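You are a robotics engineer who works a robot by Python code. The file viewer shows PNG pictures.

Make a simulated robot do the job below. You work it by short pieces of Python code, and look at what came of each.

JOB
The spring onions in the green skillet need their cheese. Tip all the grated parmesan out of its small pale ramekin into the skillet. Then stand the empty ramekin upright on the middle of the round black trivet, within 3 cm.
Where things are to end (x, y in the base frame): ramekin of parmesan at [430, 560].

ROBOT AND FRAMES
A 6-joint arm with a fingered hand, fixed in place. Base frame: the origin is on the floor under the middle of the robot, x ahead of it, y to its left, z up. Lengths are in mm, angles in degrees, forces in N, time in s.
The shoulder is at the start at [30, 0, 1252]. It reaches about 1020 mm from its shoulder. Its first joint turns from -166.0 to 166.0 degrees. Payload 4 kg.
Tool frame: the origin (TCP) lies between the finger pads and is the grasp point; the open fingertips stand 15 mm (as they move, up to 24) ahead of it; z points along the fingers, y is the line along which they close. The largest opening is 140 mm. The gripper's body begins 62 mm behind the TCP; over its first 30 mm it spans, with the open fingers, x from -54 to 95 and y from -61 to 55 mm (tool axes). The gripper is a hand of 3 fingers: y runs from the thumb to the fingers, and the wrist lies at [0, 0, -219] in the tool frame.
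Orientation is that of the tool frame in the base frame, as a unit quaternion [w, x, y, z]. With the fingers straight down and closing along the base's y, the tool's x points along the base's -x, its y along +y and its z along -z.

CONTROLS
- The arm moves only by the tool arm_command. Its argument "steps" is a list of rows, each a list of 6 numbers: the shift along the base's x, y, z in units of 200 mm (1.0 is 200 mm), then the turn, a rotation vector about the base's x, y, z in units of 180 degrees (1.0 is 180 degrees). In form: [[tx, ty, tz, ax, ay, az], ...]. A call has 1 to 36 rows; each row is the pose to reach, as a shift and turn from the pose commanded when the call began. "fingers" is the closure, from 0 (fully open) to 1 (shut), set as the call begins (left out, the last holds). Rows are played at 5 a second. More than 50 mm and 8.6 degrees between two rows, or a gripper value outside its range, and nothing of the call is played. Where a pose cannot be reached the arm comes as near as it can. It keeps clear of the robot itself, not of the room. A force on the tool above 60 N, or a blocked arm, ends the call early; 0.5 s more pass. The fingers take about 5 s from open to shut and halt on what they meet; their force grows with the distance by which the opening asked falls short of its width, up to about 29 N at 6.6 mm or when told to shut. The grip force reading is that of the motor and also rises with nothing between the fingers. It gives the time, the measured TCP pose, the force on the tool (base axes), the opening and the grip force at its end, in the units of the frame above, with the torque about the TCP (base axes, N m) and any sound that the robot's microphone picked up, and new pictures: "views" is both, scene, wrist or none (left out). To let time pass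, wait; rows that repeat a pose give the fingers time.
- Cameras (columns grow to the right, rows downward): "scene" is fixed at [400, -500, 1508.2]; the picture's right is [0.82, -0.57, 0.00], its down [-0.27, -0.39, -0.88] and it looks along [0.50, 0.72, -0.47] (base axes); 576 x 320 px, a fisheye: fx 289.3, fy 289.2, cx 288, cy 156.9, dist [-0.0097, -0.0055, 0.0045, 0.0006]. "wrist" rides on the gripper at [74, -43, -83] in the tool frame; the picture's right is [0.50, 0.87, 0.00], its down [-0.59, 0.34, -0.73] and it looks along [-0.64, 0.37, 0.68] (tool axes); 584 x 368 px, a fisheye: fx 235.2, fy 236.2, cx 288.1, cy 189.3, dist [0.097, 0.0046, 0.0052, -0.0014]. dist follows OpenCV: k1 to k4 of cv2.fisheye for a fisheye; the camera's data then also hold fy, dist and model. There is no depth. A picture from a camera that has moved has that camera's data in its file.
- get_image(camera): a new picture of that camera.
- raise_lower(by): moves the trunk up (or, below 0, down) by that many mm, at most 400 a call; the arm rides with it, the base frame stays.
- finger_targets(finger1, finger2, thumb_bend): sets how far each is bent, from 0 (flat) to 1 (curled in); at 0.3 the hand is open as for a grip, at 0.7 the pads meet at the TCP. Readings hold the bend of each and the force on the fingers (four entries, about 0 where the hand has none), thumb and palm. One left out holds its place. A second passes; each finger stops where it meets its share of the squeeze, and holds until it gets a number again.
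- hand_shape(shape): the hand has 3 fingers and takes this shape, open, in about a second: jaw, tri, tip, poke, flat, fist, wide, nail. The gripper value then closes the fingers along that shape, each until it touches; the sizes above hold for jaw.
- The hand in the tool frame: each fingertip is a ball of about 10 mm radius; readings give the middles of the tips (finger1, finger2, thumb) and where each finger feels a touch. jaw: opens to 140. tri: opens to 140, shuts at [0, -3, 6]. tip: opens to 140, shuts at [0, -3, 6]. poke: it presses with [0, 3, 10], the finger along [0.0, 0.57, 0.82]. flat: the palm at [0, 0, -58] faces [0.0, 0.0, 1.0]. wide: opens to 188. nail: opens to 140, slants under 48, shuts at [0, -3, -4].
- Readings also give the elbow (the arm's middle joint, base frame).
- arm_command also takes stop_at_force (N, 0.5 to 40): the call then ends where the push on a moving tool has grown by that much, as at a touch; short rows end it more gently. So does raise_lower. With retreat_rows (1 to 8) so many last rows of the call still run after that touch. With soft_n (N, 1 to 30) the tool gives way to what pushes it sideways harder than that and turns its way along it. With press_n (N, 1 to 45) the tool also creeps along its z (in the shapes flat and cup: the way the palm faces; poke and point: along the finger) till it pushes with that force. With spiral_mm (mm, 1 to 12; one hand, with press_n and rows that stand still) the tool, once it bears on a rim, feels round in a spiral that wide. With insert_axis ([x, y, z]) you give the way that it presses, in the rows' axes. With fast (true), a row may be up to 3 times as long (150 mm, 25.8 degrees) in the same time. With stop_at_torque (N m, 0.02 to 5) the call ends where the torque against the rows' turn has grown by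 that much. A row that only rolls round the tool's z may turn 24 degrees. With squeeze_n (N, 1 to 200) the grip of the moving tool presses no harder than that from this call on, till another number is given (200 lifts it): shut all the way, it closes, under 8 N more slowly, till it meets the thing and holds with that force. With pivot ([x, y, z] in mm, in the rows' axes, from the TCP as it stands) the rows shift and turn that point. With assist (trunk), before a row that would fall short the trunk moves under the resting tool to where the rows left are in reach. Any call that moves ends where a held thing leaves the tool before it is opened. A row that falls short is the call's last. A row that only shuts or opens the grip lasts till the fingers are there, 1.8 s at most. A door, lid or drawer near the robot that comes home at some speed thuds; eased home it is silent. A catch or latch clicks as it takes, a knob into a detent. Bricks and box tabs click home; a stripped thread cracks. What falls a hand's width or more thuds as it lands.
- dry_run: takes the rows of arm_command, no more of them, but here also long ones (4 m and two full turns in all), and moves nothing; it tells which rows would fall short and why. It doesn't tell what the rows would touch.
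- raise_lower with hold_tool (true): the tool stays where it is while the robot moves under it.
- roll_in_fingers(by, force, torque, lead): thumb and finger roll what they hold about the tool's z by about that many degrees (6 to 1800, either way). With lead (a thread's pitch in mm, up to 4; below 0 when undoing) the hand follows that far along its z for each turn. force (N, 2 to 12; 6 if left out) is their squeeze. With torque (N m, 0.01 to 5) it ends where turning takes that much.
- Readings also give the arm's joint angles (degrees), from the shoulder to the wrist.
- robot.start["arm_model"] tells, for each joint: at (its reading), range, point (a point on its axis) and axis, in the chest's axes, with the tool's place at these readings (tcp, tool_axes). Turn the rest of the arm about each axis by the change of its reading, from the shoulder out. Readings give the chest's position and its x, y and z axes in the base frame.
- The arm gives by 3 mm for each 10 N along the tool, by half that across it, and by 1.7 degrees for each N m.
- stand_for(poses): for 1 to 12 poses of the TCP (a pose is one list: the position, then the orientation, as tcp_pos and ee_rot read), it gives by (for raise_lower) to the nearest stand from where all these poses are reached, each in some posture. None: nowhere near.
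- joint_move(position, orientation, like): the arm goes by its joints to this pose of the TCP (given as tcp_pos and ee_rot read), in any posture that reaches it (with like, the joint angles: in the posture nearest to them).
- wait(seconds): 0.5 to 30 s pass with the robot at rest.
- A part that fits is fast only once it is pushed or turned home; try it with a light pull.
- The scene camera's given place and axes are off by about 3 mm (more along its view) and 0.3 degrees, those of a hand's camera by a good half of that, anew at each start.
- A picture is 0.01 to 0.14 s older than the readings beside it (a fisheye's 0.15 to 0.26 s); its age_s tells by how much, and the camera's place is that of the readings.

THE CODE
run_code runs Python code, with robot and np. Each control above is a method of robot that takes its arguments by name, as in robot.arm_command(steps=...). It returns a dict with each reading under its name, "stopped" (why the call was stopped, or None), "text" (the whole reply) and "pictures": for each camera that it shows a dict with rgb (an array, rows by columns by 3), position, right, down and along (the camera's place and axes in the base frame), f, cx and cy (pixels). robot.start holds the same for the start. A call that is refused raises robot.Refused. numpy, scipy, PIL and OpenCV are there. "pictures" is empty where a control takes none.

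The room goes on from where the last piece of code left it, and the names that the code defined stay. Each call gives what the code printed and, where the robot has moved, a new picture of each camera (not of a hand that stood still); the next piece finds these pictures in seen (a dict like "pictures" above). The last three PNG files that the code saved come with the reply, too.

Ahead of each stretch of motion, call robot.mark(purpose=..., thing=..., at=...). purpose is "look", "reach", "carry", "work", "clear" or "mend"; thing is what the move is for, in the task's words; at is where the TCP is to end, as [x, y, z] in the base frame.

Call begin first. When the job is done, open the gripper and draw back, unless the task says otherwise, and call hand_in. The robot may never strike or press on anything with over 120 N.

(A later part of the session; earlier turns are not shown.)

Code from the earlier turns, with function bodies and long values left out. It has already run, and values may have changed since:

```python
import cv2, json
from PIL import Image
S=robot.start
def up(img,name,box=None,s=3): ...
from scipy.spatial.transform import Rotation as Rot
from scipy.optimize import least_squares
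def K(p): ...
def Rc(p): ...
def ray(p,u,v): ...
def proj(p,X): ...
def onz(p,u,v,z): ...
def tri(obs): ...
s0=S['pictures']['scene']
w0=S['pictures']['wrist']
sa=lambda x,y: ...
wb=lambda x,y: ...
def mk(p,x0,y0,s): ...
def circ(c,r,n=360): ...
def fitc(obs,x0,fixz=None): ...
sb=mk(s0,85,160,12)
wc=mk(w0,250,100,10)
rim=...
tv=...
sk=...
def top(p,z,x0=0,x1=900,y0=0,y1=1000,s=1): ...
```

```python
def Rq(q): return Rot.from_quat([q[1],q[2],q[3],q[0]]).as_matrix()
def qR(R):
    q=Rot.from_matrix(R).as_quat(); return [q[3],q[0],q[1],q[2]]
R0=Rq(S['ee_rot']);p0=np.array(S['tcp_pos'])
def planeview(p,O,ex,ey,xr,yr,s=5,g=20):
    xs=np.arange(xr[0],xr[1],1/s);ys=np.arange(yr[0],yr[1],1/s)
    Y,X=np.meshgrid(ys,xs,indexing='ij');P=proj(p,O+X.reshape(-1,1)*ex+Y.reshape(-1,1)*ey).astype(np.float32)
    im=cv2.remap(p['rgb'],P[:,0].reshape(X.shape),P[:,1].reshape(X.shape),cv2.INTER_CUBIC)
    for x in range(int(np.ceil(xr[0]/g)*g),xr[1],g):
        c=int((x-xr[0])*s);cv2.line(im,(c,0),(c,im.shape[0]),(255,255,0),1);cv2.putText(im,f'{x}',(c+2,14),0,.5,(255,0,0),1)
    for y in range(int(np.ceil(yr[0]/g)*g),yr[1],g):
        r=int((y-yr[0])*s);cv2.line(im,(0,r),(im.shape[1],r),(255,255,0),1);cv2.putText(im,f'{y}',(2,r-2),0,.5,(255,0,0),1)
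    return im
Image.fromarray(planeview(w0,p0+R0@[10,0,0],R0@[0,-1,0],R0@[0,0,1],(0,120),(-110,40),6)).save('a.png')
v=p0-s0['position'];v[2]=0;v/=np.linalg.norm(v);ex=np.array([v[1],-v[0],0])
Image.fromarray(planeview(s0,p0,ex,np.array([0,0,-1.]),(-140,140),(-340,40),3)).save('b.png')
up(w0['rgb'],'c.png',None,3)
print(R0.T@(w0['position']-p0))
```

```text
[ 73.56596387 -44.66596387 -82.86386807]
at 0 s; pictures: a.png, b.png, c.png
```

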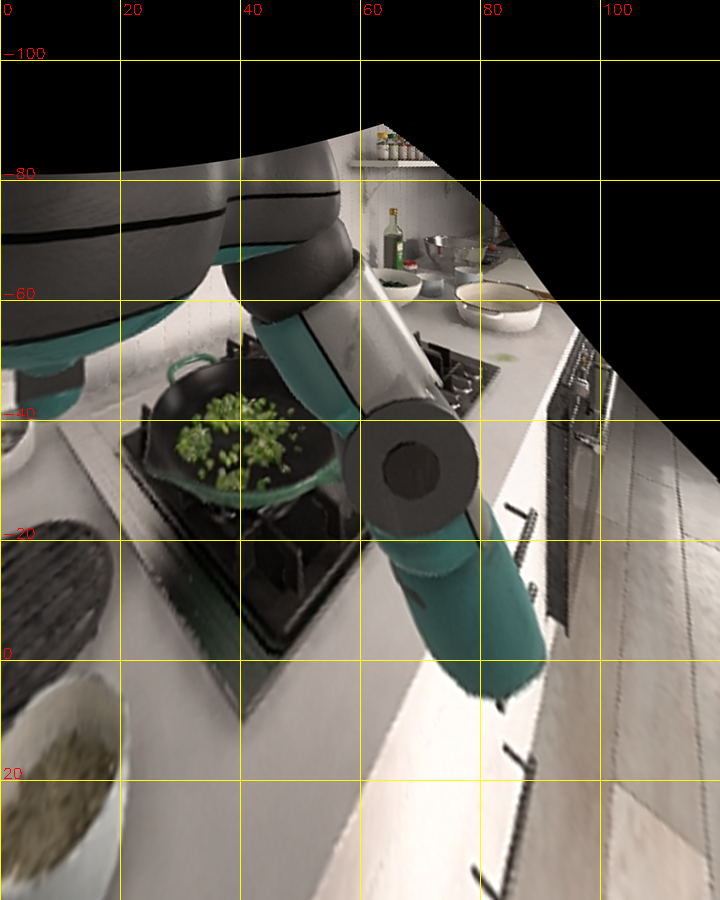

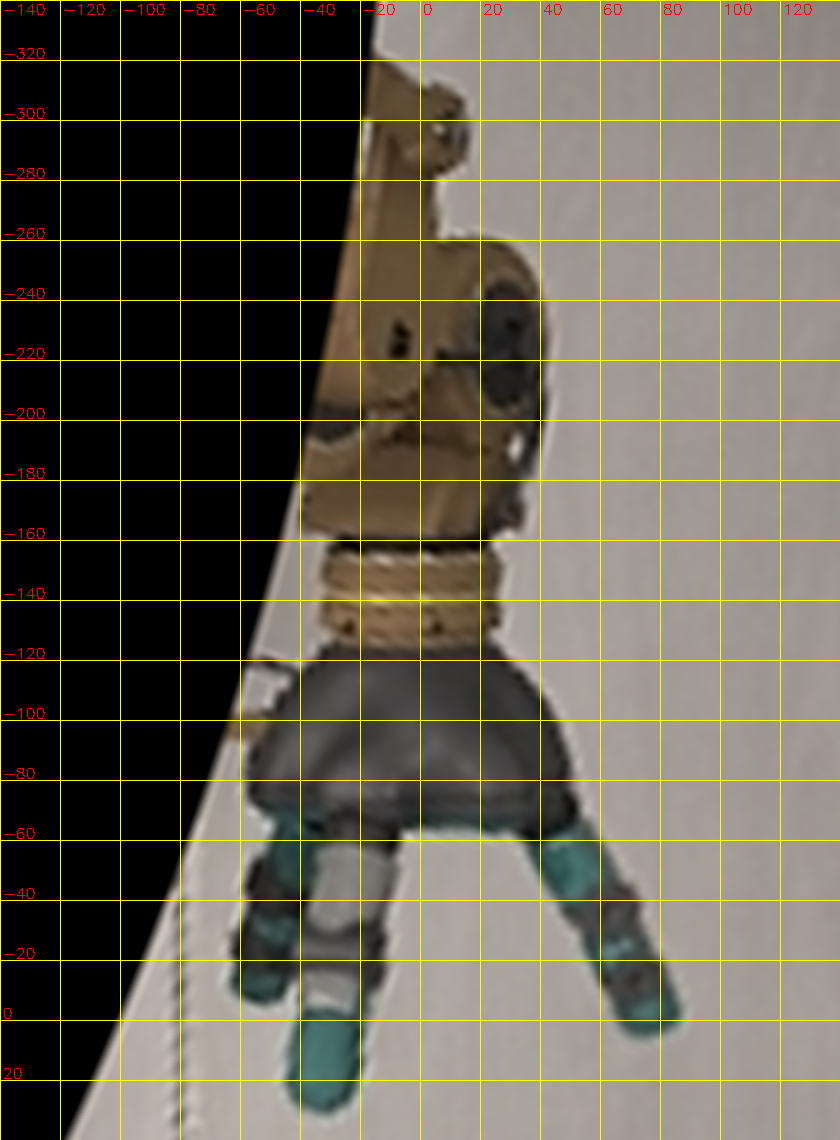

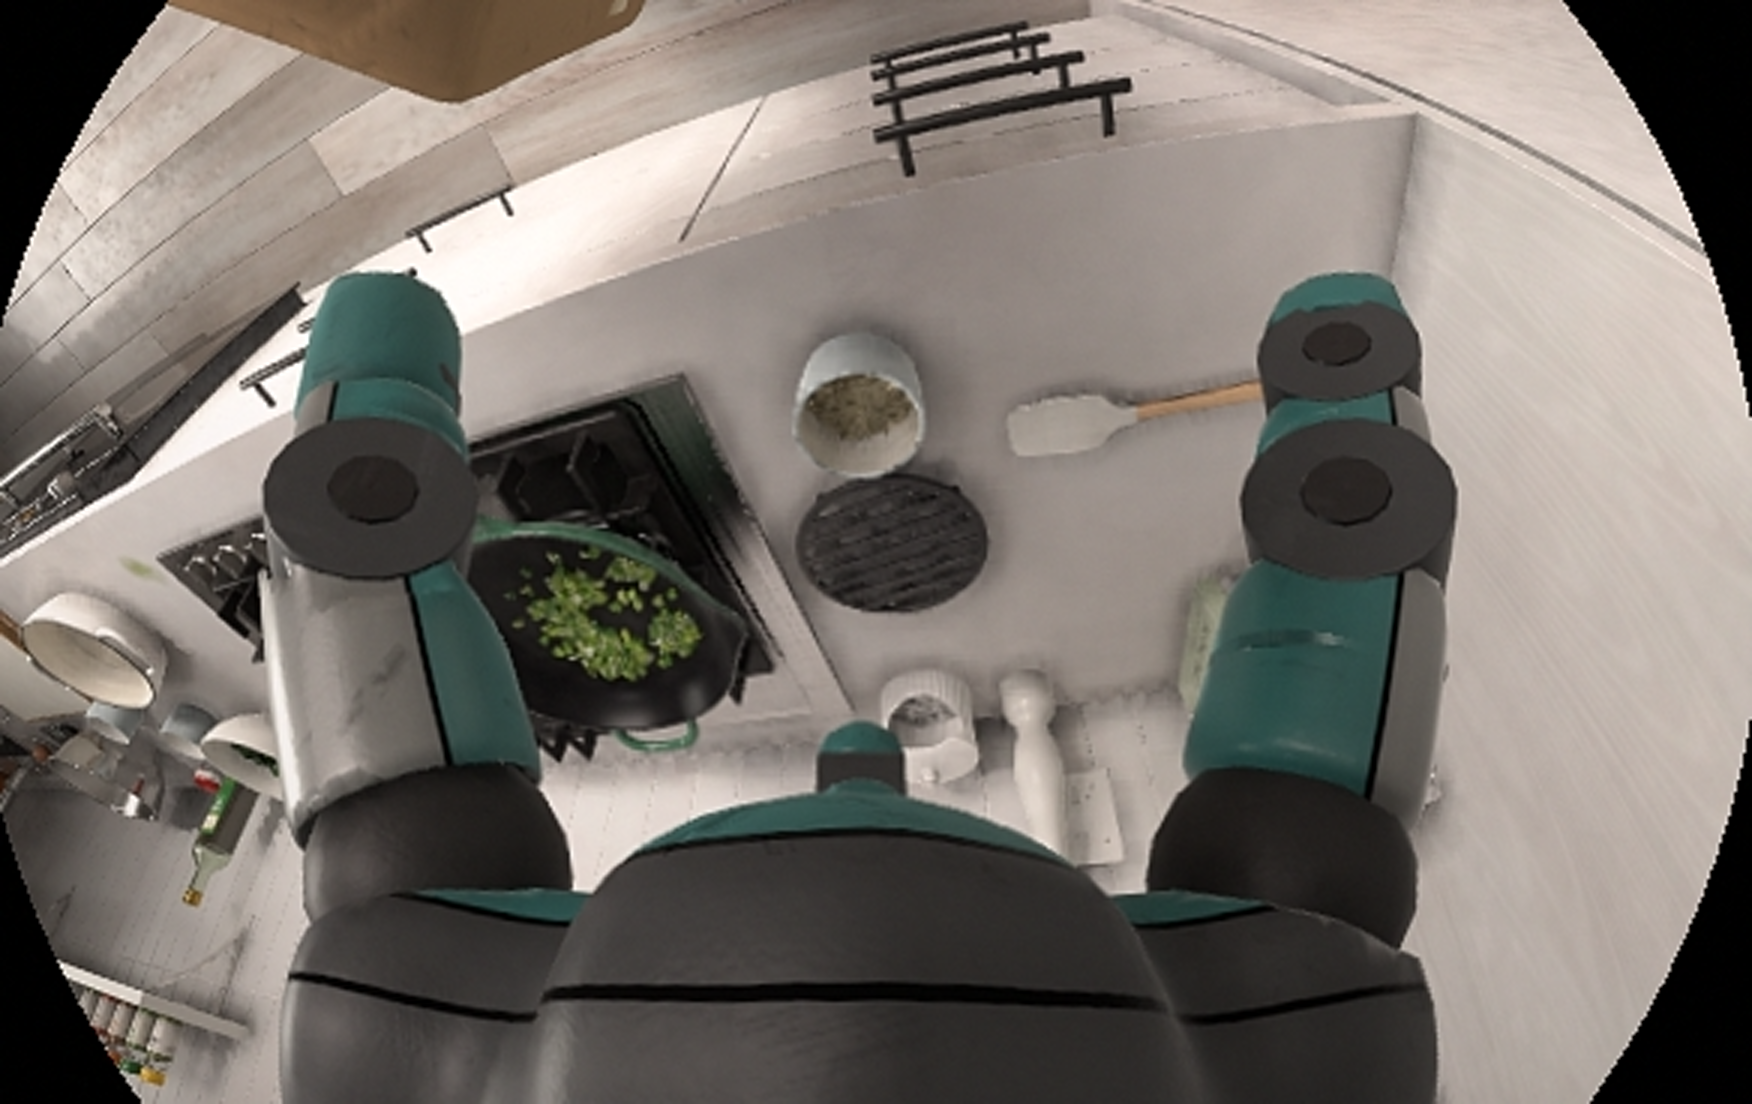

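```python
# counter height from the front-left counter corner, and ramekin profile overlay
print('counter corner',tri([(s0,34.5,209.3),(w0,472,37.5)]))
def over(p,curves,box,s,name):
    im=cv2.resize(p['rgb'][box[1]:box[3],box[0]:box[2]],None,fx=s,fy=s,interpolation=cv2.INTER_CUBIC)
    cols=[(255,0,0),(0,255,0),(0,128,255),(255,255,0),(255,0,255)]
    for i,C in enumerate(curves):
        P=(proj(p,C)-box[:2]+.5)*s-.5
        for q in P: cv2.circle(im,(int(round(q[0])),int(round(q[1]))),1,cols[i%5],-1)
    Image.fromarray(im).save(name)
cs=[circ([292,441,971],46.9,90),circ([292,441,905],40,90),circ([292,441,915],46,90)]
over(s0,cs,(90,180,135,225),20,'a.png');over(w0,cs,(255,100,320,170),14,'b.png')
UP=np.array([0,0,1.])
def dvec(psi): return np.array([np.cos(np.radians(psi)),np.sin(np.radians(psi)),0])
def Rtool(psi,th):
    d=dvec(psi);t=np.radians(th);z=np.sin(t)*d-np.cos(t)*UP;y=np.cos(t)*d+np.sin(t)*UP
    return np.stack([np.cross(y,z),y,z],1)
def contacts(th,off,dz,Rr=46.9,H=68):
    R=Rtool(90,th);p=np.array([0,off,dz]);out=[]
    for az in (30,-90):
        u=dvec(az)
        for a in np.arange(27.2,-20,-.1):
            s=np.linspace(0,76.5,154)[:,None];ar=np.radians(a)
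            P=(45*u+[0,0,-62]+s*(np.sin(ar)*u+np.cos(ar)*UP))@R.T+p
            r=np.hypot(P[:,0],P[:,1]);Q=P.copy();Q[:,:2]*=(np.minimum(r,Rr)/r)[:,None];Q[:,2]=np.clip(P[:,2],-H,0)
            D=np.linalg.norm(P-Q,axis=1);i=D.argmin()
            if D[i]<10: break
        n=(P[i]-Q[i])/D[i]
        out.append(f"ang {a:.1f} s {s[i,0]:.0f} c {np.round(Q[i])} nel {np.degrees(np.arcsin(n[2])):.0f} tip {np.round(P[-1])}")
    return out
for th in (15,20,25,30):
    for off in (-12,-6,0):
        for dz in (-8,-16):
            print(th,off,dz,contacts(th,off,dz))
```

```text
counter corner (array([-102.38577349,  649.38940817,  905.56218511]), [array([ 0.1, -0. ]), array([ 0.2, -0.2])])
15 -12 -8 ['ang 16.1 s 60 c [-45.  14.   0.] nel 22 tip [-57.  23. -11.]', 'ang 3.9 s 76 c [ -0. -47. -35.] nel 0 tip [ -0. -57. -35.]']
15 -12 -16 ['ang 19.3 s 52 c [-45.  12.   0.] nel 24 tip [-61.  25. -17.]', 'ang 3.9 s 76 c [ -0. -47. -43.] nel 0 tip [ -0. -57. -43.]']
15 -6 -8 ['ang 14.3 s 60 c [-43.  18.   0.] nel 20 tip [-55.  28. -11.]', 'ang 8.5 s 76 c [ -0. -47. -36.] nel 0 tip [ -0. -57. -36.]']
15 -6 -16 ['ang 17.4 s 52 c [-44.  17.   0.] nel 22 tip [-59.  30. -18.]', 'ang 8.5 s 76 c [ -0. -47. -44.] nel 0 tip [ -0. -57. -44.]']
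15 0 -8 ['ang 11.9 s 59 c [-41.  22.   0.] nel 21 tip [-53.  33. -13.]', 'ang 13.0 s 76 c [ -0. -47. -36.] nel 0 tip [ -0. -57. -36.]']
15 0 -16 ['ang 14.9 s 51 c [-42.  21.   0.] nel 22 tip [-56.  34. -19.]', 'ang 13.0 s 76 c [ -0. -47. -44.] nel 0 tip [ -0. -57. -44.]']
20 -12 -8 ['ang 15.5 s 63 c [-45.  14.   0.] nel 22 tip [-57.  23.  -8.]', 'ang 5.9 s 76 c [ -0. -47. -39.] nel 0 tip [ -0. -57. -39.]']
20 -12 -16 ['ang 18.7 s 55 c [-45.  12.   0.] nel 24 tip [-60.  24. -14.]', 'ang 5.9 s 76 c [ -0. -47. -47.] nel 0 tip [ -0. -57. -47.]']
20 -6 -8 ['ang 13.8 s 62 c [-43.  18.   0.] nel 23 tip [-55.  28.  -9.]', 'ang 10.5 s 76 c [ -0. -47. -41.] nel 0 tip [ -0. -57. -41.]']
20 -6 -16 ['ang 17.0 s 54 c [-44.  16.   0.] nel 24 tip [-58.  29. -15.]', 'ang 10.5 s 76 c [ -0. -47. -49.] nel 0 tip [ -0. -57. -49.]']
20 0 -8 ['ang 11.6 s 61 c [-41.  22.   0.] nel 23 tip [-52.  33. -10.]', 'ang 15.0 s 76 c [ -0. -47. -41.] nel 0 tip [ -0. -57. -41.]']
20 0 -16 ['ang 14.7 s 53 c [-42.  20.   0.] nel 24 tip [-56.  34. -16.]', 'ang 15.0 s 76 c [ -0. -47. -49.] nel 0 tip [ -0. -57. -49.]']
25 -12 -8 ['ang 14.9 s 66 c [-45.  14.   0.] nel 23 tip [-56.  22.  -5.]', 'ang 8.2 s 76 c [ -0. -47. -44.] nel 0 tip [ -0. -57. -44.]']
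25 -12 -16 ['ang 18.1 s 57 c [-46.  11.   0.] nel 26 tip [-60.  24. -11.]', 'ang 8.2 s 76 c [ -0. -47. -52.] nel 0 tip [ -0. -57. -52.]']
25 -6 -8 ['ang 13.3 s 64 c [-43.  18.   0.] nel 23 tip [-54.  28.  -6.]', 'ang 12.8 s 76 c [ -0. -47. -46.] nel 0 tip [ -0. -57. -46.]']
25 -6 -16 ['ang 16.6 s 56 c [-44.  15.   0.] nel 26 tip [-58.  29. -12.]', 'ang 12.8 s 76 c [ -0. -47. -54.] nel 0 tip [ -0. -57. -54.]']
25 0 -8 ['ang 11.2 s 63 c [-42.  22.   0.] nel 25 tip [-52.  33.  -7.]', 'ang 17.4 s 76 c [ -0. -47. -47.] nel 0 tip [ -0. -57. -47.]']
25 0 -16 ['ang 14.5 s 55 c [-43.  19.   0.] nel 26 tip [-56.  34. -13.]', 'ang 17.4 s 76 c [ -0. -47. -55.] nel 0 tip [ -0. -57. -55.]']
30 -12 -8 ['ang 14.2 s 68 c [-45.  14.   0.] nel 26 tip [-55.  22.  -3.]', 'ang 10.8 s 76 c [ -0. -47. -49.] nel 0 tip [ -0. -57. -49.]']
30 -12 -16 ['ang 17.5 s 59 c [-46.  10.   0.] nel 28 tip [-59.  23.  -8.]', 'ang 10.8 s 76 c [ -0. -47. -57.] nel 0 tip [ -0. -57. -57.]']
30 -6 -8 ['ang 12.7 s 66 c [-43.  18.   0.] nel 26 tip [-54.  27.  -3.]', 'ang 15.5 s 76 c [ -0. -47. -51.] nel 0 tip [ -0. -57. -51.]']
30 -6 -16 ['ang 16.1 s 58 c [-45.  15.   0.] nel 28 tip [-57.  28.  -9.]', 'ang 15.5 s 76 c [ -0. -47. -59.] nel 0 tip [ -0. -57. -59.]']
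30 0 -8 ['ang 10.7 s 65 c [-42.  22.   0.] nel 28 tip [-51.  32.  -5.]', 'ang 20.1 s 76 c [ -0. -47. -52.] nel 0 tip [ -0. -57. -52.]']
30 0 -16 ['ang 14.2 s 56 c [-43.  18.   0.] nel 30 tip [-55.  34. -11.]', 'ang 20.1 s 76 c [ -0. -47. -60.] nel 0 tip [ -0. -57. -60.]']
at 0 s; pictures: a.png, b.png
```

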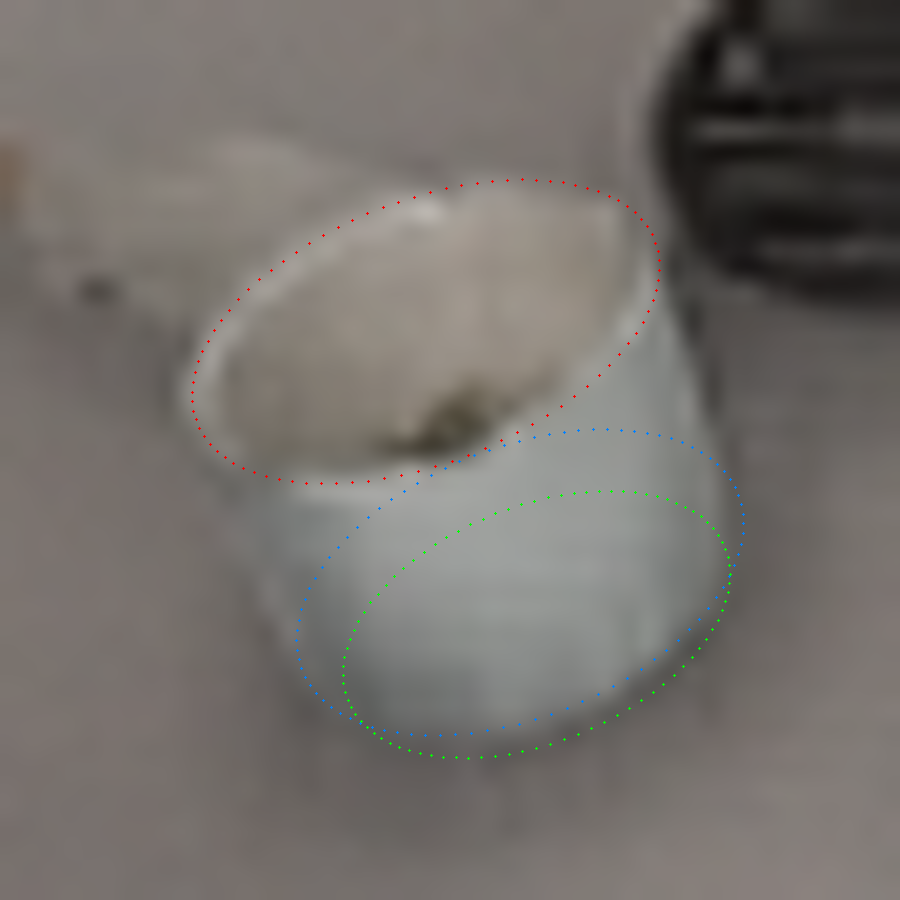

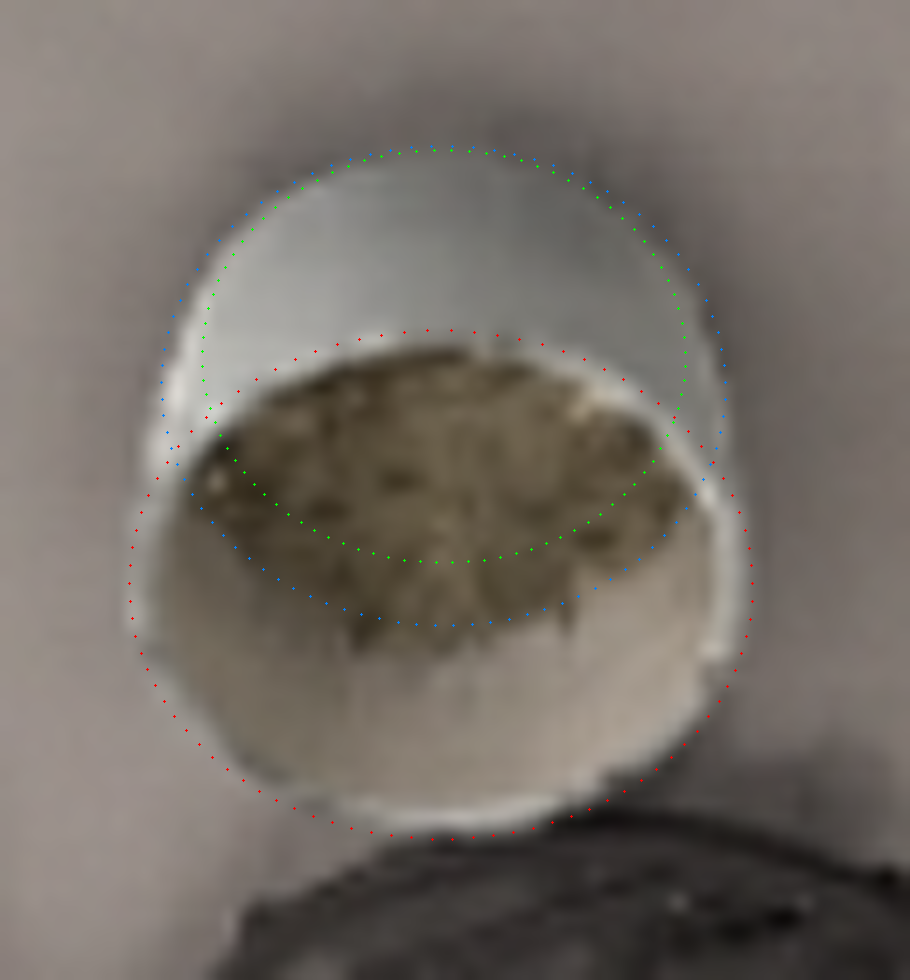

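```python
AM=S['arm_model'];q_at=np.array(AM['at']);PT=np.array(AM['point']);AX=np.array(AM['axis'],float)
AX[1]=AX[5];AX[3]=AX[5]
CH=np.array(S['chest position'])
def fk(q,full=False):
    dq=np.radians(np.array(q)-q_at);dq[3]-=dq[1]
    R=np.eye(3);t=np.zeros(3);fr={}
    for i in (0,1,3,4,5,6):
        Ri=Rot.from_rotvec(AX[i]/np.linalg.norm(AX[i])*dq[i]).as_matrix()
        t=t+R@(PT[i]-Ri@PT[i]);R=R@Ri;fr[i]=(R,t+CH)
    p=R@np.array(AM['tcp'])+t+CH;Rt=R@np.array(AM['tool_axes']).T
    return (p,Rt,fr) if full else (p,Rt)
def ik(p,R,q0):
    idx=[0,1,3,4,5,6]
    def res(x):
        q=np.zeros(7);q[idx]=x;a,b=fk(q);return np.r_[a-p,200*Rot.from_matrix(b@R.T).as_rotvec()]
    r=least_squares(res,np.array(q0)[idx]);q=np.zeros(7);q[idx]=r.x;return q,np.abs(r.fun).max()
RAM=np.array([292,441,971.]);SK=np.array([603,323,1010.]);TH=22
for psi in (135,160,180):
    d=dvec(psi);q=q_at.copy();print('psi',psi)
    q,e=ik(RAM+3*d+[0,0,-6],Rtool(psi,TH),q);print(' grasp',np.round(q),round(e,2))
    q2,e=ik(np.array([430,560,980.]),Rtool(psi,TH),q);print(' place',np.round(q2),round(e,2))
    for al,z in ((0,1100),(30,1100),(60,1090),(90,1090),(110,1095),(125,1115),(140,1145),(150,1165)):
        q,e=ik(np.array([*(SK+30*d)[:2],z]),Rtool(psi,TH-al),q);p,R,fr=fk(q,True)
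        print('  ',al,np.round(q),round(e,2),'wrist',np.round(p-219*R[:,2]))
```

```text
psi 135
 grasp [ -50.   43.    0.  148.   29.   50. -104.] 0.0
 place [-48.  62.   0. 128.  24.  70. -96.] 0.0
   0 [ -25.   50.    0.  118.   21.   86. -113.] 0.0 wrist [ 640.  286. 1303.]
   30 [-35.  45.   0. 120.  -8.  75. -98.] 0.0 wrist [ 560.  366. 1317.]
   60 [-44.  48.   0. 126. -40.  74. -78.] 0.0 wrist [ 486.  440. 1263.]
   90 [-50.  57.   0. 134. -68.  84. -63.] 0.0 wrist [ 438.  488. 1172.]
   110 [-51.  65.   0. 138. -85.  94. -58.] 0.0 wrist [ 427.  499. 1103.]
   125 [-51.  69.   0. 140. -98. 102. -58.] 0.0 wrist [ 431.  495. 1066.]
   140 [ -49.   72.    0.  142. -111.  109.  -59.] 0.0 wrist [ 445.  481. 1042.]
   150 [ -47.   73.    0.  142. -121.  113.  -61.] 0.0 wrist [ 460.  466. 1030.]
psi 160
 grasp [ -51.   46.    0.  145.   24.   61. -122.] 0.0
 place [ -48.   67.    0.  123.   20.   83. -116.] 0.0
   0 [ -26.   54.    0.  116.   16.   96. -134.] 0.0 wrist [ 652.  305. 1303.]
   30 [ -34.   41.    0.  122.   -7.   69. -124.] 0.0 wrist [ 546.  344. 1317.]
   60 [-42.  39.   0. 133. -43.  53. -94.] 0.0 wrist [ 448.  379. 1263.]
   90 [-49.  46.   0. 144. -84.  60. -58.] 0.0 wrist [ 384.  403. 1172.]
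   110 [ -50.   54.    0.  151. -103.   75.  -45.] 0.0 wrist [ 369.  408. 1103.]
   125 [ -50.   59.    0.  153. -114.   86.  -40.] 0.0 wrist [ 374.  406. 1066.]
   140 [ -48.   63.    0.  154. -125.   97.  -39.] 0.0 wrist [ 393.  399. 1042.]
   150 [ -46.   65.    0.  154. -132.  103.  -40.] 0.0 wrist [ 413.  392. 1030.]
psi 180
 grasp [ -52.   48.    0.  142.   18.   69. -137.] 0.0
 place [ -49.   72.    0.  119.   16.   93. -132.] 0.0
   0 [ -27.   55.    0.  115.   10.  101. -152.] 0.0 wrist [ 655.  323. 1303.]
   30 [ -32.   39.    0.  124.   -5.   66. -146.] 0.0 wrist [ 543.  323. 1317.]
   60 [ -38.   34.    0.  136.  -41.   36. -113.] 0.0 wrist [ 438.  323. 1263.]
   90 [ -44.   39.    0.  150. -107.   42.  -48.] 0.0 wrist [ 370.  323. 1172.]
   110 [ -45.   48.    0.  158. -127.   62.  -30.] 0.0 wrist [ 354.  323. 1103.]
   125 [ -44.   54.    0.  161. -136.   77.  -25.] 0.0 wrist [ 360.  323. 1066.]
   140 [ -43.   58.    0.  161. -143.   90.  -23.] 0.0 wrist [ 380.  323. 1042.]
   150 [ -41.   61.    0.  160. -148.   98.  -23.] 0.0 wrist [ 400.  323. 1030.]
at 0 s; pictures: none, as the robot has not moved
```

```python
PSI=160;D=dvec(PSI);RG=Rtool(PSI,TH)
cmd={'p':np.array([108.9,341.6,1293.3]),'R':np.diag([-1.,1,-1])}
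def rows_for(poses):
    return [[*((p-cmd['p'])/200),*(Rot.from_matrix(R@cmd['R'].T).as_rotvec()/np.pi)] for p,R in poses]
def chk(poses):
    P=[(cmd['p'],cmd['R'])]+list(poses)
    return len(poses),max(np.linalg.norm(a[0]-b[0]) for a,b in zip(P,P[1:])),max(np.degrees(Rot.from_matrix(a[1]@b[1].T).magnitude()) for a,b in zip(P,P[1:]))
def ease(t): return t*t*(3-2*t)
def line(p1,R1,n,e=ease):
    rv=Rot.from_matrix(R1@cmd['R'].T).as_rotvec()
    return [(cmd['p']+(p1-cmd['p'])*e(i/n),Rot.from_rotvec(rv*e(i/n)).as_matrix()@cmd['R']) for i in range(1,n+1)]
def play(poses,**kw):
    r=robot.arm_command(steps=[[float(x) for x in row] for row in rows_for(poses)],**kw)
    if r['stopped']: cmd['p']=np.array(r['tcp_pos']);cmd['R']=Rq(r['ee_rot'])
    else: cmd['p'],cmd['R']=poses[-1][0].copy(),poses[-1][1].copy()
    print(r['text']);print('cmd',np.round(cmd['p'],1),'rot err',np.round(np.degrees(Rot.from_matrix(Rq(r['ee_rot'])@cmd['R'].T).as_rotvec()),2))
    return r
pre=RAM-8*D+[0,0,75]
poses=line(pre,RG,15);print(chk(poses))
print(robot.dry_run(steps=[[float(x) for x in r] for r in rows_for(poses)])['text'])
robot.mark(purpose='reach',thing='ramekin of parmesan',at=[float(x) for x in RAM+3*D+[0,0,-7]])
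r1=play(poses)
```

```text
(15, np.float64(32.637389194344465), np.float64(7.284469954908205))
would fall short: row 8, 9, 10, 11, 12, 13, 14, 15 (row 8: the arm would meet the robot's body; short by 9.0 mm and 2.0 degrees; another posture of the arm reaches the last pose; with assist the robot looks for a place from which the rows are in reach)
fingertips at the last pose, as now bent (base frame): [[239.0, 386.0, 1056.0], [287.0, 517.0, 1056.0], [367.0, 413.0, 1011.0]]
time: 2.1
tcp_pos: [207.5, 392.1, 1164.7]
ee_rot: [-0.06, -0.306, 0.946, 0.085]
force: [-0.4, 0.4, -0.8]
torque: [0.0, 0.01, -0.01]
finger_gap: 140.0
finger_force: 0.1
shape: jaw
bend: [0.3, 0.3, 0.3]
finger forces: [0.0, 0.0, 0.1, 0.0, 0.0, 0.0]
fingertips: [[70.2, 40.1, 6.1], [-70.0, 39.3, 5.4], [-0.3, -79.7, 6.2]]
joint angles: [-59.5, 12.1, 0.0, 132.8, 11.9, 88.8, -66.5]
elbow: [70.1, 65.5, 1608.5]
out of reach, approached as far as the arm can: row 8 (row 8: the arm would meet the robot's body; short by 11.0 mm and 2.0 degrees)
joints allow a turn about the tool's z of: [230.0, -100.0]
trunk travel left (down, up): [-251.0, 339.0]
chest position: [-0.8, -0.5, 1251.3]
chest axes: [[1.0, 0.0, 0.0004], [0.0, 1.0, 0.0002], [-0.0004, -0.0002, 1.0]]
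cmd [ 299.5  438.3 1046. ] rot err [ -9.29  -6.43 -33.36]
at 2 s; pictures: scene, wrist
```

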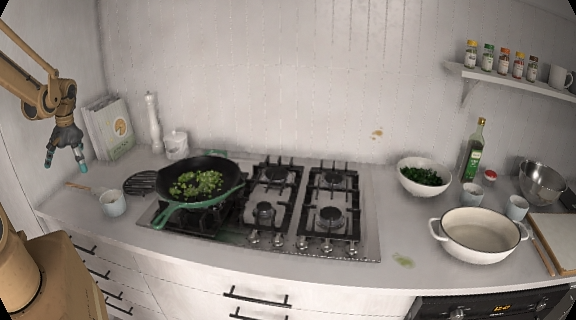

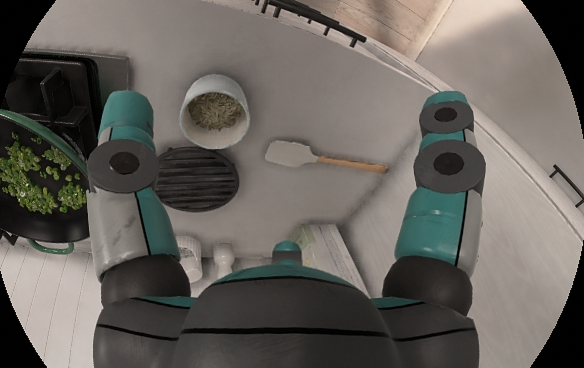

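```python
cmd['p']=np.array(r1['tcp_pos']);cmd['R']=Rq(r1['ee_rot'])
w1=seen['wrist'];s1=seen['scene']
def dry(poses): return robot.dry_run(steps=[[float(x) for x in r] for r in rows_for(poses)])['text']
def P7(p,R): return [float(x) for x in [*p,*qR(R)]]
keyp=[(RAM+3*D+[0,0,-7],RG),(np.array([430,560,975.]),RG)]+[(np.array([*(SK+30*D)[:2],z]),Rtool(PSI,TH-al)) for al,z in ((0,1100),(60,1090),(90,1090),(110,1095),(125,1115),(140,1145),(150,1165))]
print(robot.stand_for(poses=[P7(*k) for k in keyp])['text'])
for k in keyp: print(np.round(k[0]),robot.stand_for(poses=[P7(*k)])['text'])
print(np.round(ik(cmd['p'],cmd['R'],q_at)[0],1))
up(s1['rgb'],'a.png',(0,20,200,320),4)
up(w1['rgb'],'b.png',(140,55,280,225),8)
```

```text
by: 0.0
[289. 442. 964.] by: 0.0
[430. 560. 975.] by: 0.0
[ 575.  333. 1100.] by: 0.0
[ 575.  333. 1090.] by: 0.0
[ 575.  333. 1090.] by: 0.0
[ 575.  333. 1095.] by: 0.0
[ 575.  333. 1115.] by: 0.0
[ 575.  333. 1145.] by: 0.0
[ 575.  333. 1165.] by: 0.0
[-59.6   9.2   0.  126.2  12.7  69.5 -70.6]
at 2 s; pictures: scene, wrist, a.png, b.png
```

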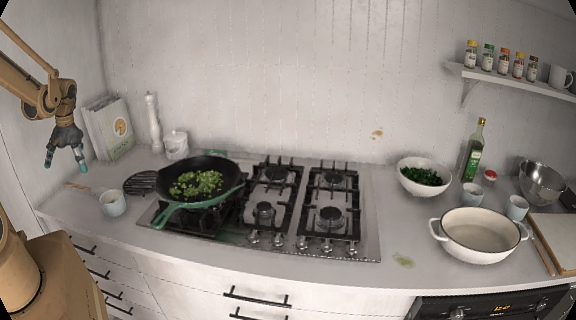

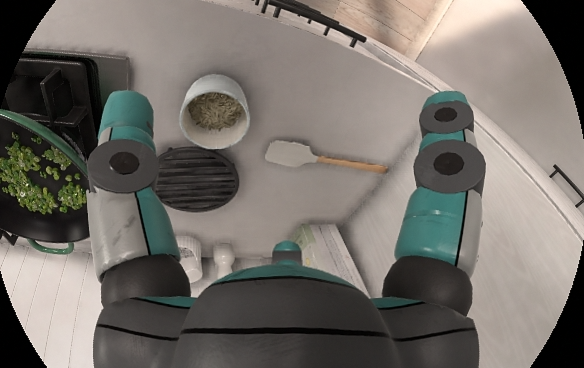

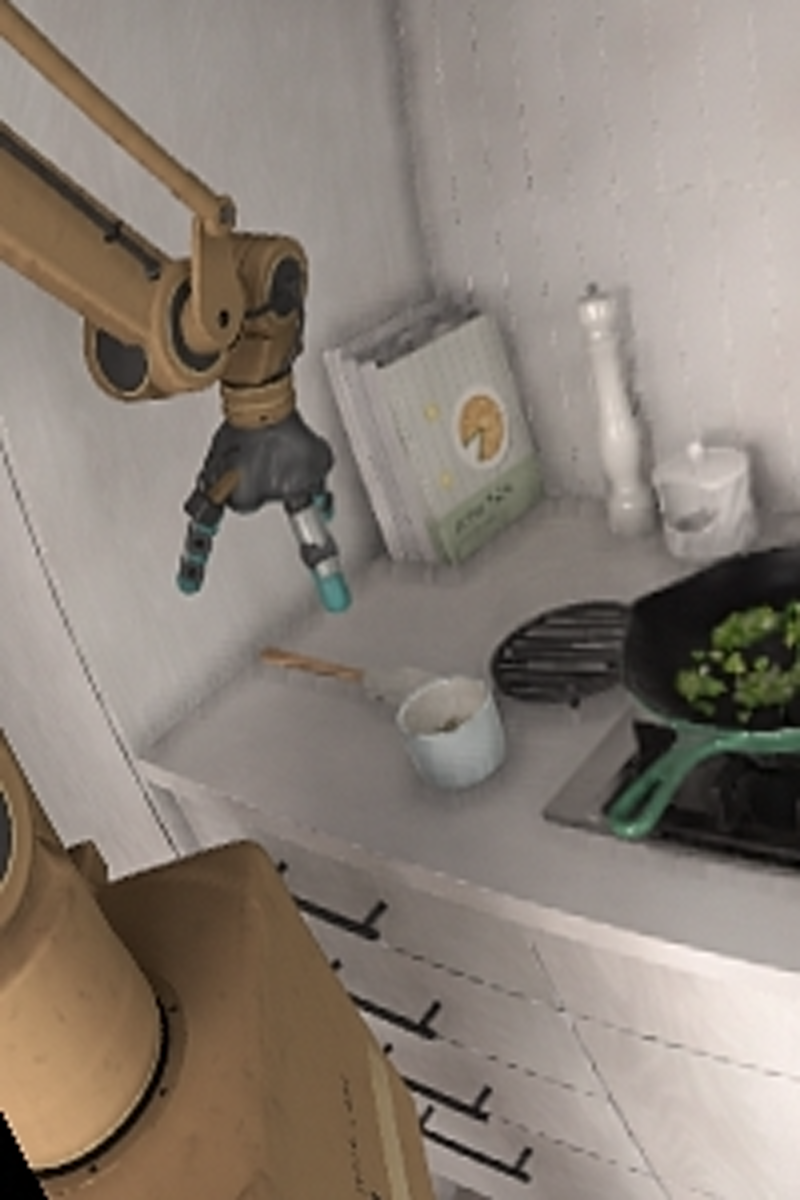

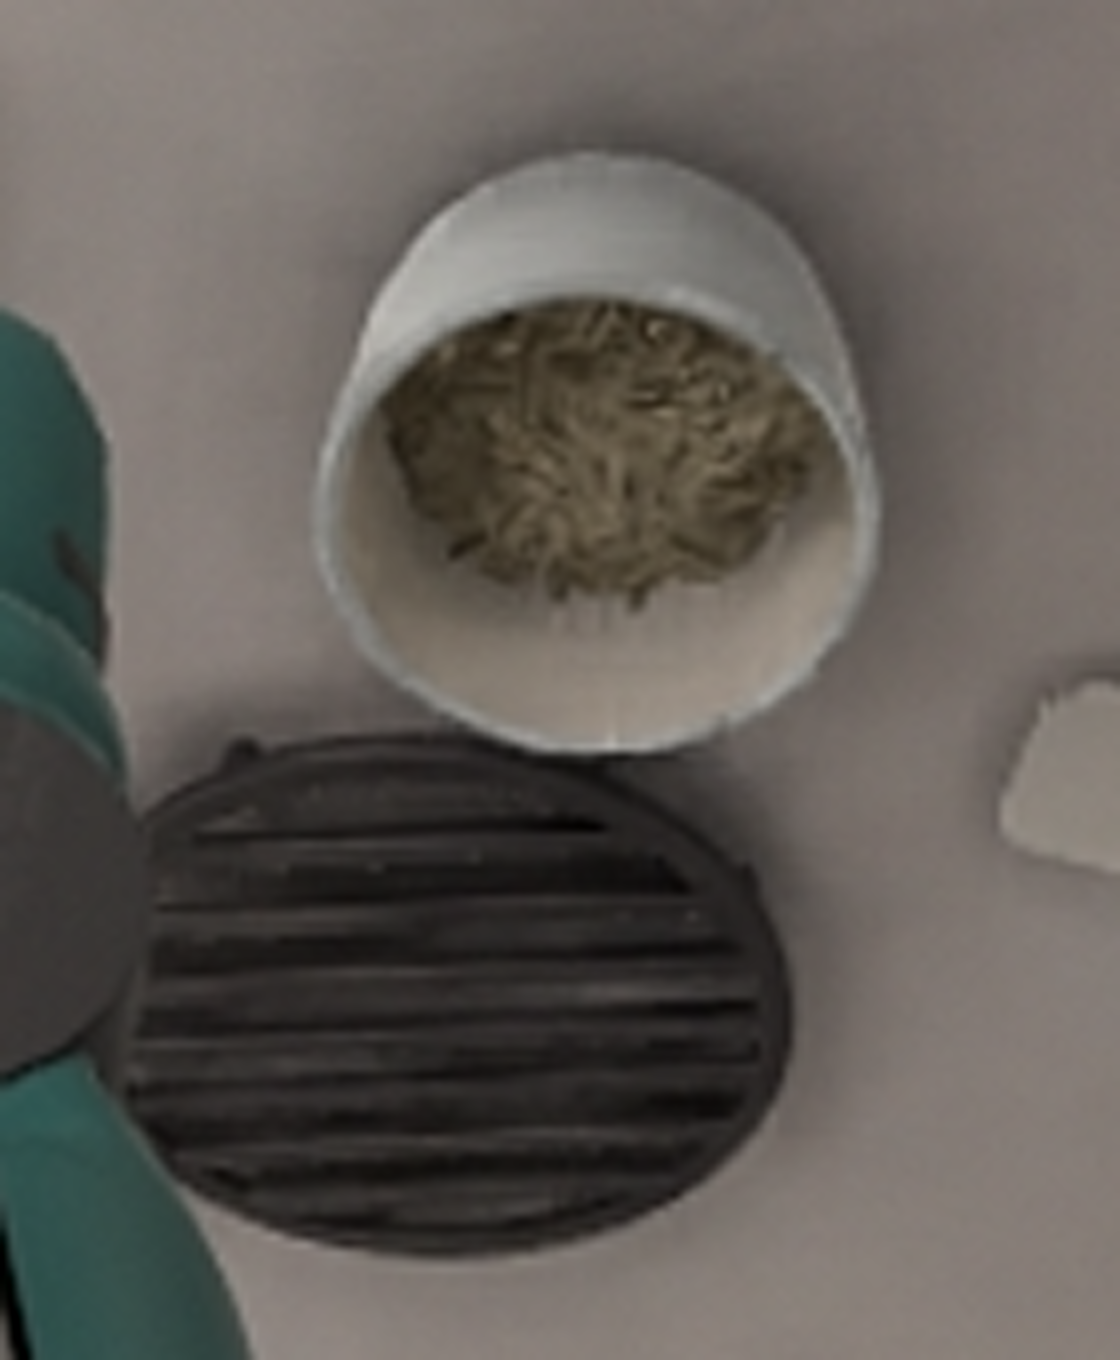

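```python
def fk(q,full=False):
    dq=np.radians(np.array(q)-q_at)
    seq=[(AX[0],PT[0],dq[0]),(AX[1],PT[1],dq[1]),(AX[1],PT[3],dq[3]-dq[1]),(AX[1],PT[4],-dq[3]),(AX[4],PT[4],dq[4]),(AX[5],PT[5],dq[5]),(AX[6],PT[6],dq[6])]
    R=np.eye(3);t=np.zeros(3);fr=[]
    for a,pt,d in seq:
        Ri=Rot.from_rotvec(a/np.linalg.norm(a)*d).as_matrix()
        fr.append(R@pt+t+CH);t=t+R@(pt-Ri@pt);R=R@Ri
    p=R@np.array(AM['tcp'])+t+CH;Rt=R@np.array(AM['tool_axes']).T
    return (p,Rt,fr) if full else (p,Rt)
qn=ik(cmd['p'],cmd['R'],q_at)[0];print(np.round(qn,1))
p,R=cmd['p'],cmd['R'];lin=lambda t:t
tests={'down':(p+[0,0,-100],R),'out':(p+100*dvec(60),R),'in':(p-100*dvec(60),R),'right':(p+100*dvec(-30),R),'rot':(p,RG),'rotz':(p,Rot.from_euler('z',34,degrees=True).as_matrix()@R),'pre':(pre,RG),'prepos':(pre,R)}
for k,(a,b) in tests.items():
    print(k,np.round(ik(a,b,qn)[0]),dry(line(a,b,10,lin)).split('\n')[0])
```

```text
[-59.6  12.2   0.  132.8  11.9  88.7 -66.4]
down [-60.  27.   0. 152.  12.  89. -66.] would fall short: row 1, 2, 3, 4, 5, 6, 7, 8, 9, 10 (row 1: the arm would meet the robot's body; short by 9.0 mm and 0.0 degrees; another posture of the arm reaches the last pose; with assist the robot looks for a place from which the rows are in reach)
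out [-60.  25.   0. 127.  12.  89. -66.] would fall short: row 1, 2, 3, 4, 5, 6, 7, 8, 9, 10 (row 1: the arm would meet the robot's body; short by 9.0 mm and 0.0 degrees; the last pose is in reach with the trunk moved by 50.0 mm; with assist the robot looks for a place from which the rows are in reach)
in [-59.  -2.   0. 135.  12.  89. -66.] every row is in reach
right [-46.  14.   0. 132.  12.  91. -79.] every row is in reach
rot [ -55.   16.    0.  134.   21.   96. -104.] every row is in reach
rotz [-60.  16.   0. 132.  11.  95. -99.] would fall short: row 2, 3, 4, 5, 6, 7, 8, 9, 10 (row 2: the arm would meet the robot's body; short by 0.0 mm and 5.0 degrees; the last pose is in reach with the trunk moved by -50.0 mm; with assist the robot looks for a place from which the rows are in reach)
pre [ -50.   42.    0.  145.   21.   97. -109.] would fall short: row 1, 2, 3, 4, 5, 6, 7, 8, 9, 10 (row 1: the arm would meet the robot's body; short by 14.0 mm and 3.0 degrees; another posture of the arm reaches the last pose; with assist the robot looks for a place from which the rows are in reach)
prepos [-53.  38.   0. 146.  12.  90. -73.] would fall short: row 1, 2, 3, 4, 5, 6, 7, 8, 9, 10 (row 1: the arm would meet the robot's body; short by 14.0 mm and 0.0 degrees; another posture of the arm reaches the last pose; with assist the robot looks for a place from which the rows are in reach)
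at 2 s; pictures: scene, wrist
```

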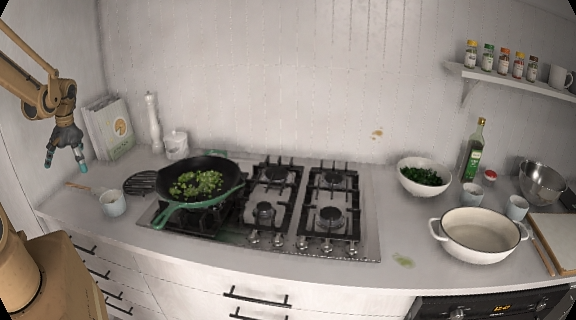

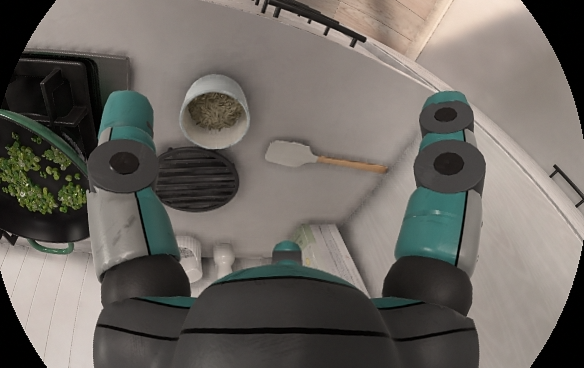

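```python
import re
def jpath(qs,step=3):
    out=[];a=qn
    for b in qs:
        b=np.array(b,float);n=max(1,int(np.ceil(np.abs(b-a)[:4].max()/step)))
        out+=[a+(b-a)*i/n for i in range(1,n+1)];a=b
    return out
def jtest(qs,step=3):
    Q=jpath(qs,step);t=dry([fk(q) for q in Q]).split('\n')[0]
    m=re.search(r'short: row ([\d, ]+)',t)
    if not m: return 'ok'
    ids=[int(x) for x in m.group(1).split(',')]
    return f"bad from {np.round(Q[ids[0]-1][[0,1,3]])} to {np.round(Q[ids[-1]-1][[0,1,3]])} "+t[t.find('('):][:130]
for j1 in (-58,-56,-54,-52,-50,-46,-42,-36,-30):
    print(j1,jtest([[j1,11,0,132.8,12,89,-66],[j1,70,0,132.8,12,89,-66]]))
```

```text
-58 bad from [-58.  14. 133.] to [-58.  70. 133.] (row 2: the arm would meet the robot's body; short by 3.0 mm and 0.0 degrees; another posture of the arm reaches the last pose; wi
-56 bad from [-56.  17. 133.] to [-56.  70. 133.] (row 4: the arm would meet the robot's body; short by 8.0 mm and 0.0 degrees; another posture of the arm reaches the last pose; wi
-54 ok
-52 ok
-50 ok
-46 ok
-42 ok
-36 ok
-30 ok
at 2 s; pictures: scene, wrist
```

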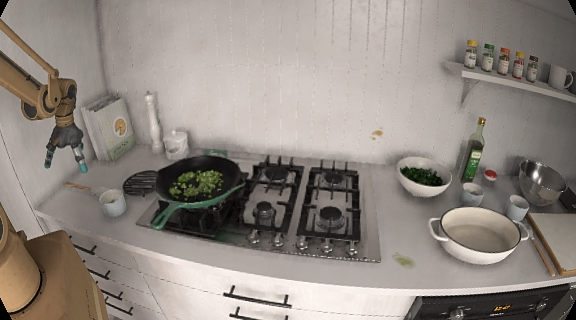

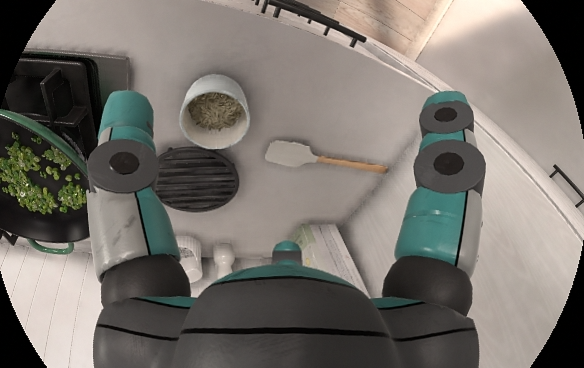

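```python
wd=mk(w1,140,55,8)
rim1=[wd(*q) for q in [(311,520),(330,610),(390,685),(490,738),(610,757),(730,735),(820,675),(880,530),(862,440),(790,345),(700,292),(600,276),(490,295),(400,352),(335,435)]]
print('rim',fitc(rim+rim1,[291,441,970,46]))
tv1=[wd(*q) for q in [(160,815),(300,742),(420,733),(640,785),(770,920),(797,1020),(765,1125),(650,1220),(470,1258),(300,1228),(190,1165)]]
print('trivet',fitc(tv+tv1,[430,560,920,85]))
print('hob corner',tri([sa(530,768),wb(437,322),(w1,128,56.5)]))
print('spat',tri([sa(303,596),wb(1197,386),(w1,319,159)]))
q=qn.copy()
seqp=[(cmd['p']+[25,0,0],RG),(pre,RG),keyp[0],(RAM+[0,0,120],RG)]+keyp[2:]+keyp[2:-1][::-1]+[(np.array([430,560,1100.]),RG),keyp[1],(np.array([430,560,1100.]),RG)]
for a,b in seqp:
    q,e=ik(a,b,q);fr=fk(q,True)[2];print(np.round(a),np.round(q),round(e,1),'p4',np.round(fr[3]),'wr',np.round(fr[5]))
print(dry(seqp))
```

```text
rim (array([293.7, 441.7, 970.1,  46.8]), array([-0.1, -0.1, -0.1, -0.4, -0.5, -0.6, -0.2,  0.7,  0.8,  0.5,  0. ,
        0. ,  1.1,  0.5,  0.4,  0.3,  0.2, -0.1, -0.5,  0.2,  1. ,  1. ,
        0.5,  0.9,  0.6, -0.1, -0.3,  0.1,  0.1, -0.5, -0.5, -0.3,  0.2,
       -0.1, -0.3, -1. , -0.5]))
trivet (array([423.2, 550.6, 926.7,  88.3]), array([ 0. ,  0. ,  0.8,  0.9,  0.8, -0. , -0.2, -0. ,  0.4,  0.1, -0.1,
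       -0.1, -0.3,  0.1,  0.3,  0.7,  0.8,  0.4,  0.5, -1. ,  0.5,  0.2,
        0.4, -1.4, -1.1,  0.1,  1.1,  1. ,  0.1, -1.4]))
hob corner (array([352.33531655, 317.99392039, 911.53358923]), [array([-0.1,  0.3]), array([-0.1,  0.6]), array([ 0.3, -0.1])])
spat (array([193.59875689, 640.52829786, 920.895298  ]), [array([ 0.3, -0.4]), array([ 0.2, -0.1]), array([ 0.5, -0.9])])
[ 232.  392. 1165.] [ -52.   18.    0.  133.   21.   96. -106.] 0.0 p4 [ 249.  285. 1368.] wr [ 310.  364. 1368.]
[ 300.  438. 1046.] [ -50.   42.    0.  145.   21.   97. -109.] 0.0 p4 [ 312.  334. 1249.] wr [ 377.  410. 1249.]
[289. 442. 964.] [ -51.   53.    0.  155.   21.   97. -108.] 0.0 p4 [ 303.  336. 1167.] wr [ 366.  414. 1167.]
[ 292.  441. 1091.] [ -51.   36.    0.  139.   21.   97. -108.] 0.0 p4 [ 306.  336. 1294.] wr [ 369.  413. 1294.]
[ 575.  333. 1100.] [ -26.   55.    0.  118.   16.  105. -132.] 0.0 p4 [ 562.  261. 1303.] wr [ 652.  305. 1303.]
[ 575.  333. 1090.] [ -42.   43.    0.  140.  -35.   73. -113.] 0.0 p4 [ 374.  312. 1263.] wr [ 448.  379. 1263.]
[ 575.  333. 1090.] [-49.  52.   0. 154. -67.  70. -98.] 0.0 p4 [ 318.  327. 1172.] wr [ 384.  403. 1172.]
[ 575.  333. 1095.] [-50.  62.   0. 161. -88.  70. -91.] 0.0 p4 [ 305.  331. 1103.] wr [ 369.  408. 1103.]
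[ 575.  333. 1115.] [ -50.   68.    0.  164. -104.   70.  -85.] 0.0 p4 [ 310.  330. 1066.] wr [ 374.  406. 1066.]
[ 575.  333. 1145.] [ -48.   72.    0.  164. -120.   70.  -79.] 0.0 p4 [ 326.  325. 1042.] wr [ 393.  399. 1042.]
[ 575.  333. 1165.] [ -46.   74.    0.  163. -131.   71.  -74.] 0.0 p4 [ 343.  321. 1030.] wr [ 413.  392. 1030.]
[ 575.  333. 1145.] [ -48.   72.    0.  164. -120.   70.  -79.] 0.0 p4 [ 326.  325. 1042.] wr [ 393.  399. 1042.]
[ 575.  333. 1115.] [ -50.   68.    0.  164. -104.   70.  -85.] 0.0 p4 [ 310.  330. 1066.] wr [ 374.  406. 1066.]
[ 575.  333. 1095.] [-50.  62.   0. 161. -88.  70. -91.] 0.0 p4 [ 305.  331. 1103.] wr [ 369.  408. 1103.]
[ 575.  333. 1090.] [-49.  52.   0. 154. -67.  70. -98.] 0.0 p4 [ 318.  327. 1172.] wr [ 384.  403. 1172.]
[ 575.  333. 1090.] [ -42.   43.    0.  140.  -35.   73. -113.] 0.0 p4 [ 374.  312. 1263.] wr [ 448.  379. 1263.]
[ 575.  333. 1100.] [ -26.   55.    0.  118.   16.  105. -132.] 0.0 p4 [ 562.  261. 1303.] wr [ 652.  305. 1303.]
[ 430.  560. 1100.] [ -48.   58.    0.  115.   21.   98. -110.] 0.0 p4 [ 440.  457. 1303.] wr [ 507.  532. 1303.]
[430. 560. 975.] [ -48.   70.    0.  126.   21.   98. -110.] 0.0 p4 [ 440.  457. 1178.] wr [ 507.  532. 1178.]
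[ 430.  560. 1100.] [ -48.   58.    0.  115.   21.   98. -110.] 0.0 p4 [ 440.  457. 1303.] wr [ 507.  532. 1303.]
every row is in reach
fingertips at the last pose, as now bent (base frame): [[369.0, 507.0, 1111.0], [417.0, 638.0, 1111.0], [498.0, 534.0, 1066.0]]
at 2 s; pictures: scene, wrist
```

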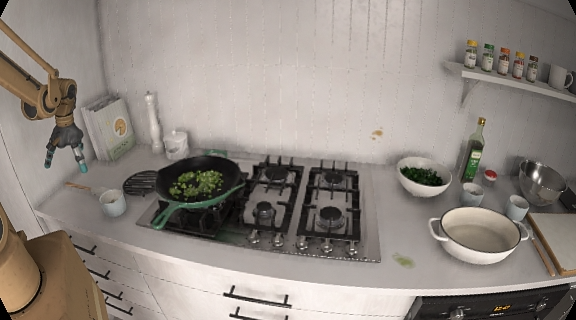

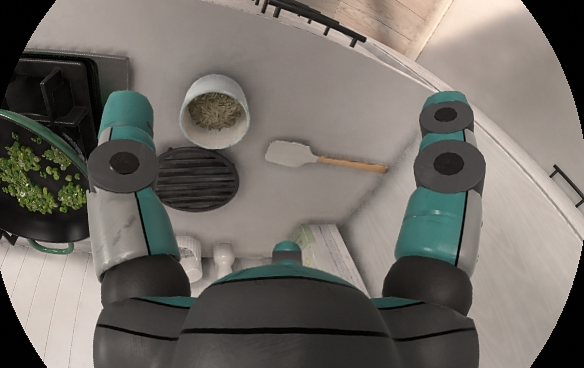

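```python
def play(poses,check=True,**kw):
    n,dl,da=chk(poses)
    if check:
        t=dry(poses)
        if not t.startswith('every row'): print('NOT PLAYED',t);return None
    r=robot.arm_command(steps=[[float(x) for x in row] for row in rows_for(poses)],**kw)
    if r['stopped'] or 'out of reach' in r['text']: cmd['p']=np.array(r['tcp_pos']);cmd['R']=Rq(r['ee_rot'])
    else: cmd['p'],cmd['R']=poses[-1][0].copy(),poses[-1][1].copy()
    print(r['text']);print('cmd',np.round(cmd['p'],1),'rot err',np.round(np.degrees(Rot.from_matrix(Rq(r['ee_rot'])@cmd['R'].T).as_rotvec()),2))
    return r
def bez(P,t):
    P=[np.array(x,float) for x in P]
    while len(P)>1: P=[a+(b-a)*t for a,b in zip(P,P[1:])]
    return P[0]
RAM=np.array([293.7,441.7,970.5]);pre=RAM-4*D+[0,0,62]
n=9;rv=Rot.from_matrix(RG@cmd['R'].T).as_rotvec()
poses=[(bez([cmd['p'],cmd['p']+[35,-20,0],pre+[0,0,60],pre],ease(i/n)),Rot.from_rotvec(rv*ease(min(1,i/7))).as_matrix()@cmd['R']) for i in range(1,n+1)]
print(chk(poses))
robot.mark(purpose='reach',thing='ramekin of parmesan',at=[float(x) for x in RAM+3*D+[0,0,-7]])
r2=play(poses)
```

```text
(9, np.float64(34.20444028528239), np.float64(7.497299673996074))
time: 4.5
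tcp_pos: [298.6, 440.0, 1034.8]
ee_rot: [-0.109, -0.563, 0.805, 0.155]
force: [0.2, 0.3, 0.9]
torque: [0.01, 0.0, -0.02]
finger_gap: 140.0
finger_force: 0.0
shape: jaw
bend: [0.3, 0.3, 0.3]
finger forces: [0.0, 0.0, 0.0, 0.0, 0.0, 0.0]
fingertips: [[70.2, 40.1, 6.1], [-70.0, 39.3, 5.4], [-0.3, -79.7, 6.2]]
joint angles: [-50.0, 43.3, 0.0, 146.2, 20.7, 97.3, -108.6]
elbow: [191.1, 191.4, 1516.0]
joints allow a turn about the tool's z of: [280.0, -60.0]
trunk travel left (down, up): [-251.0, 339.0]
chest position: [-0.2, -0.0, 1251.3]
chest axes: [[1.0, 0.0, -0.0002], [0.0, 1.0, -0.0002], [0.0002, 0.0002, 1.0]]
cmd [ 297.5  440.3 1032.5] rot err [-0.11 -0.14 -0.05]
at 4 s; pictures: scene, wrist
```

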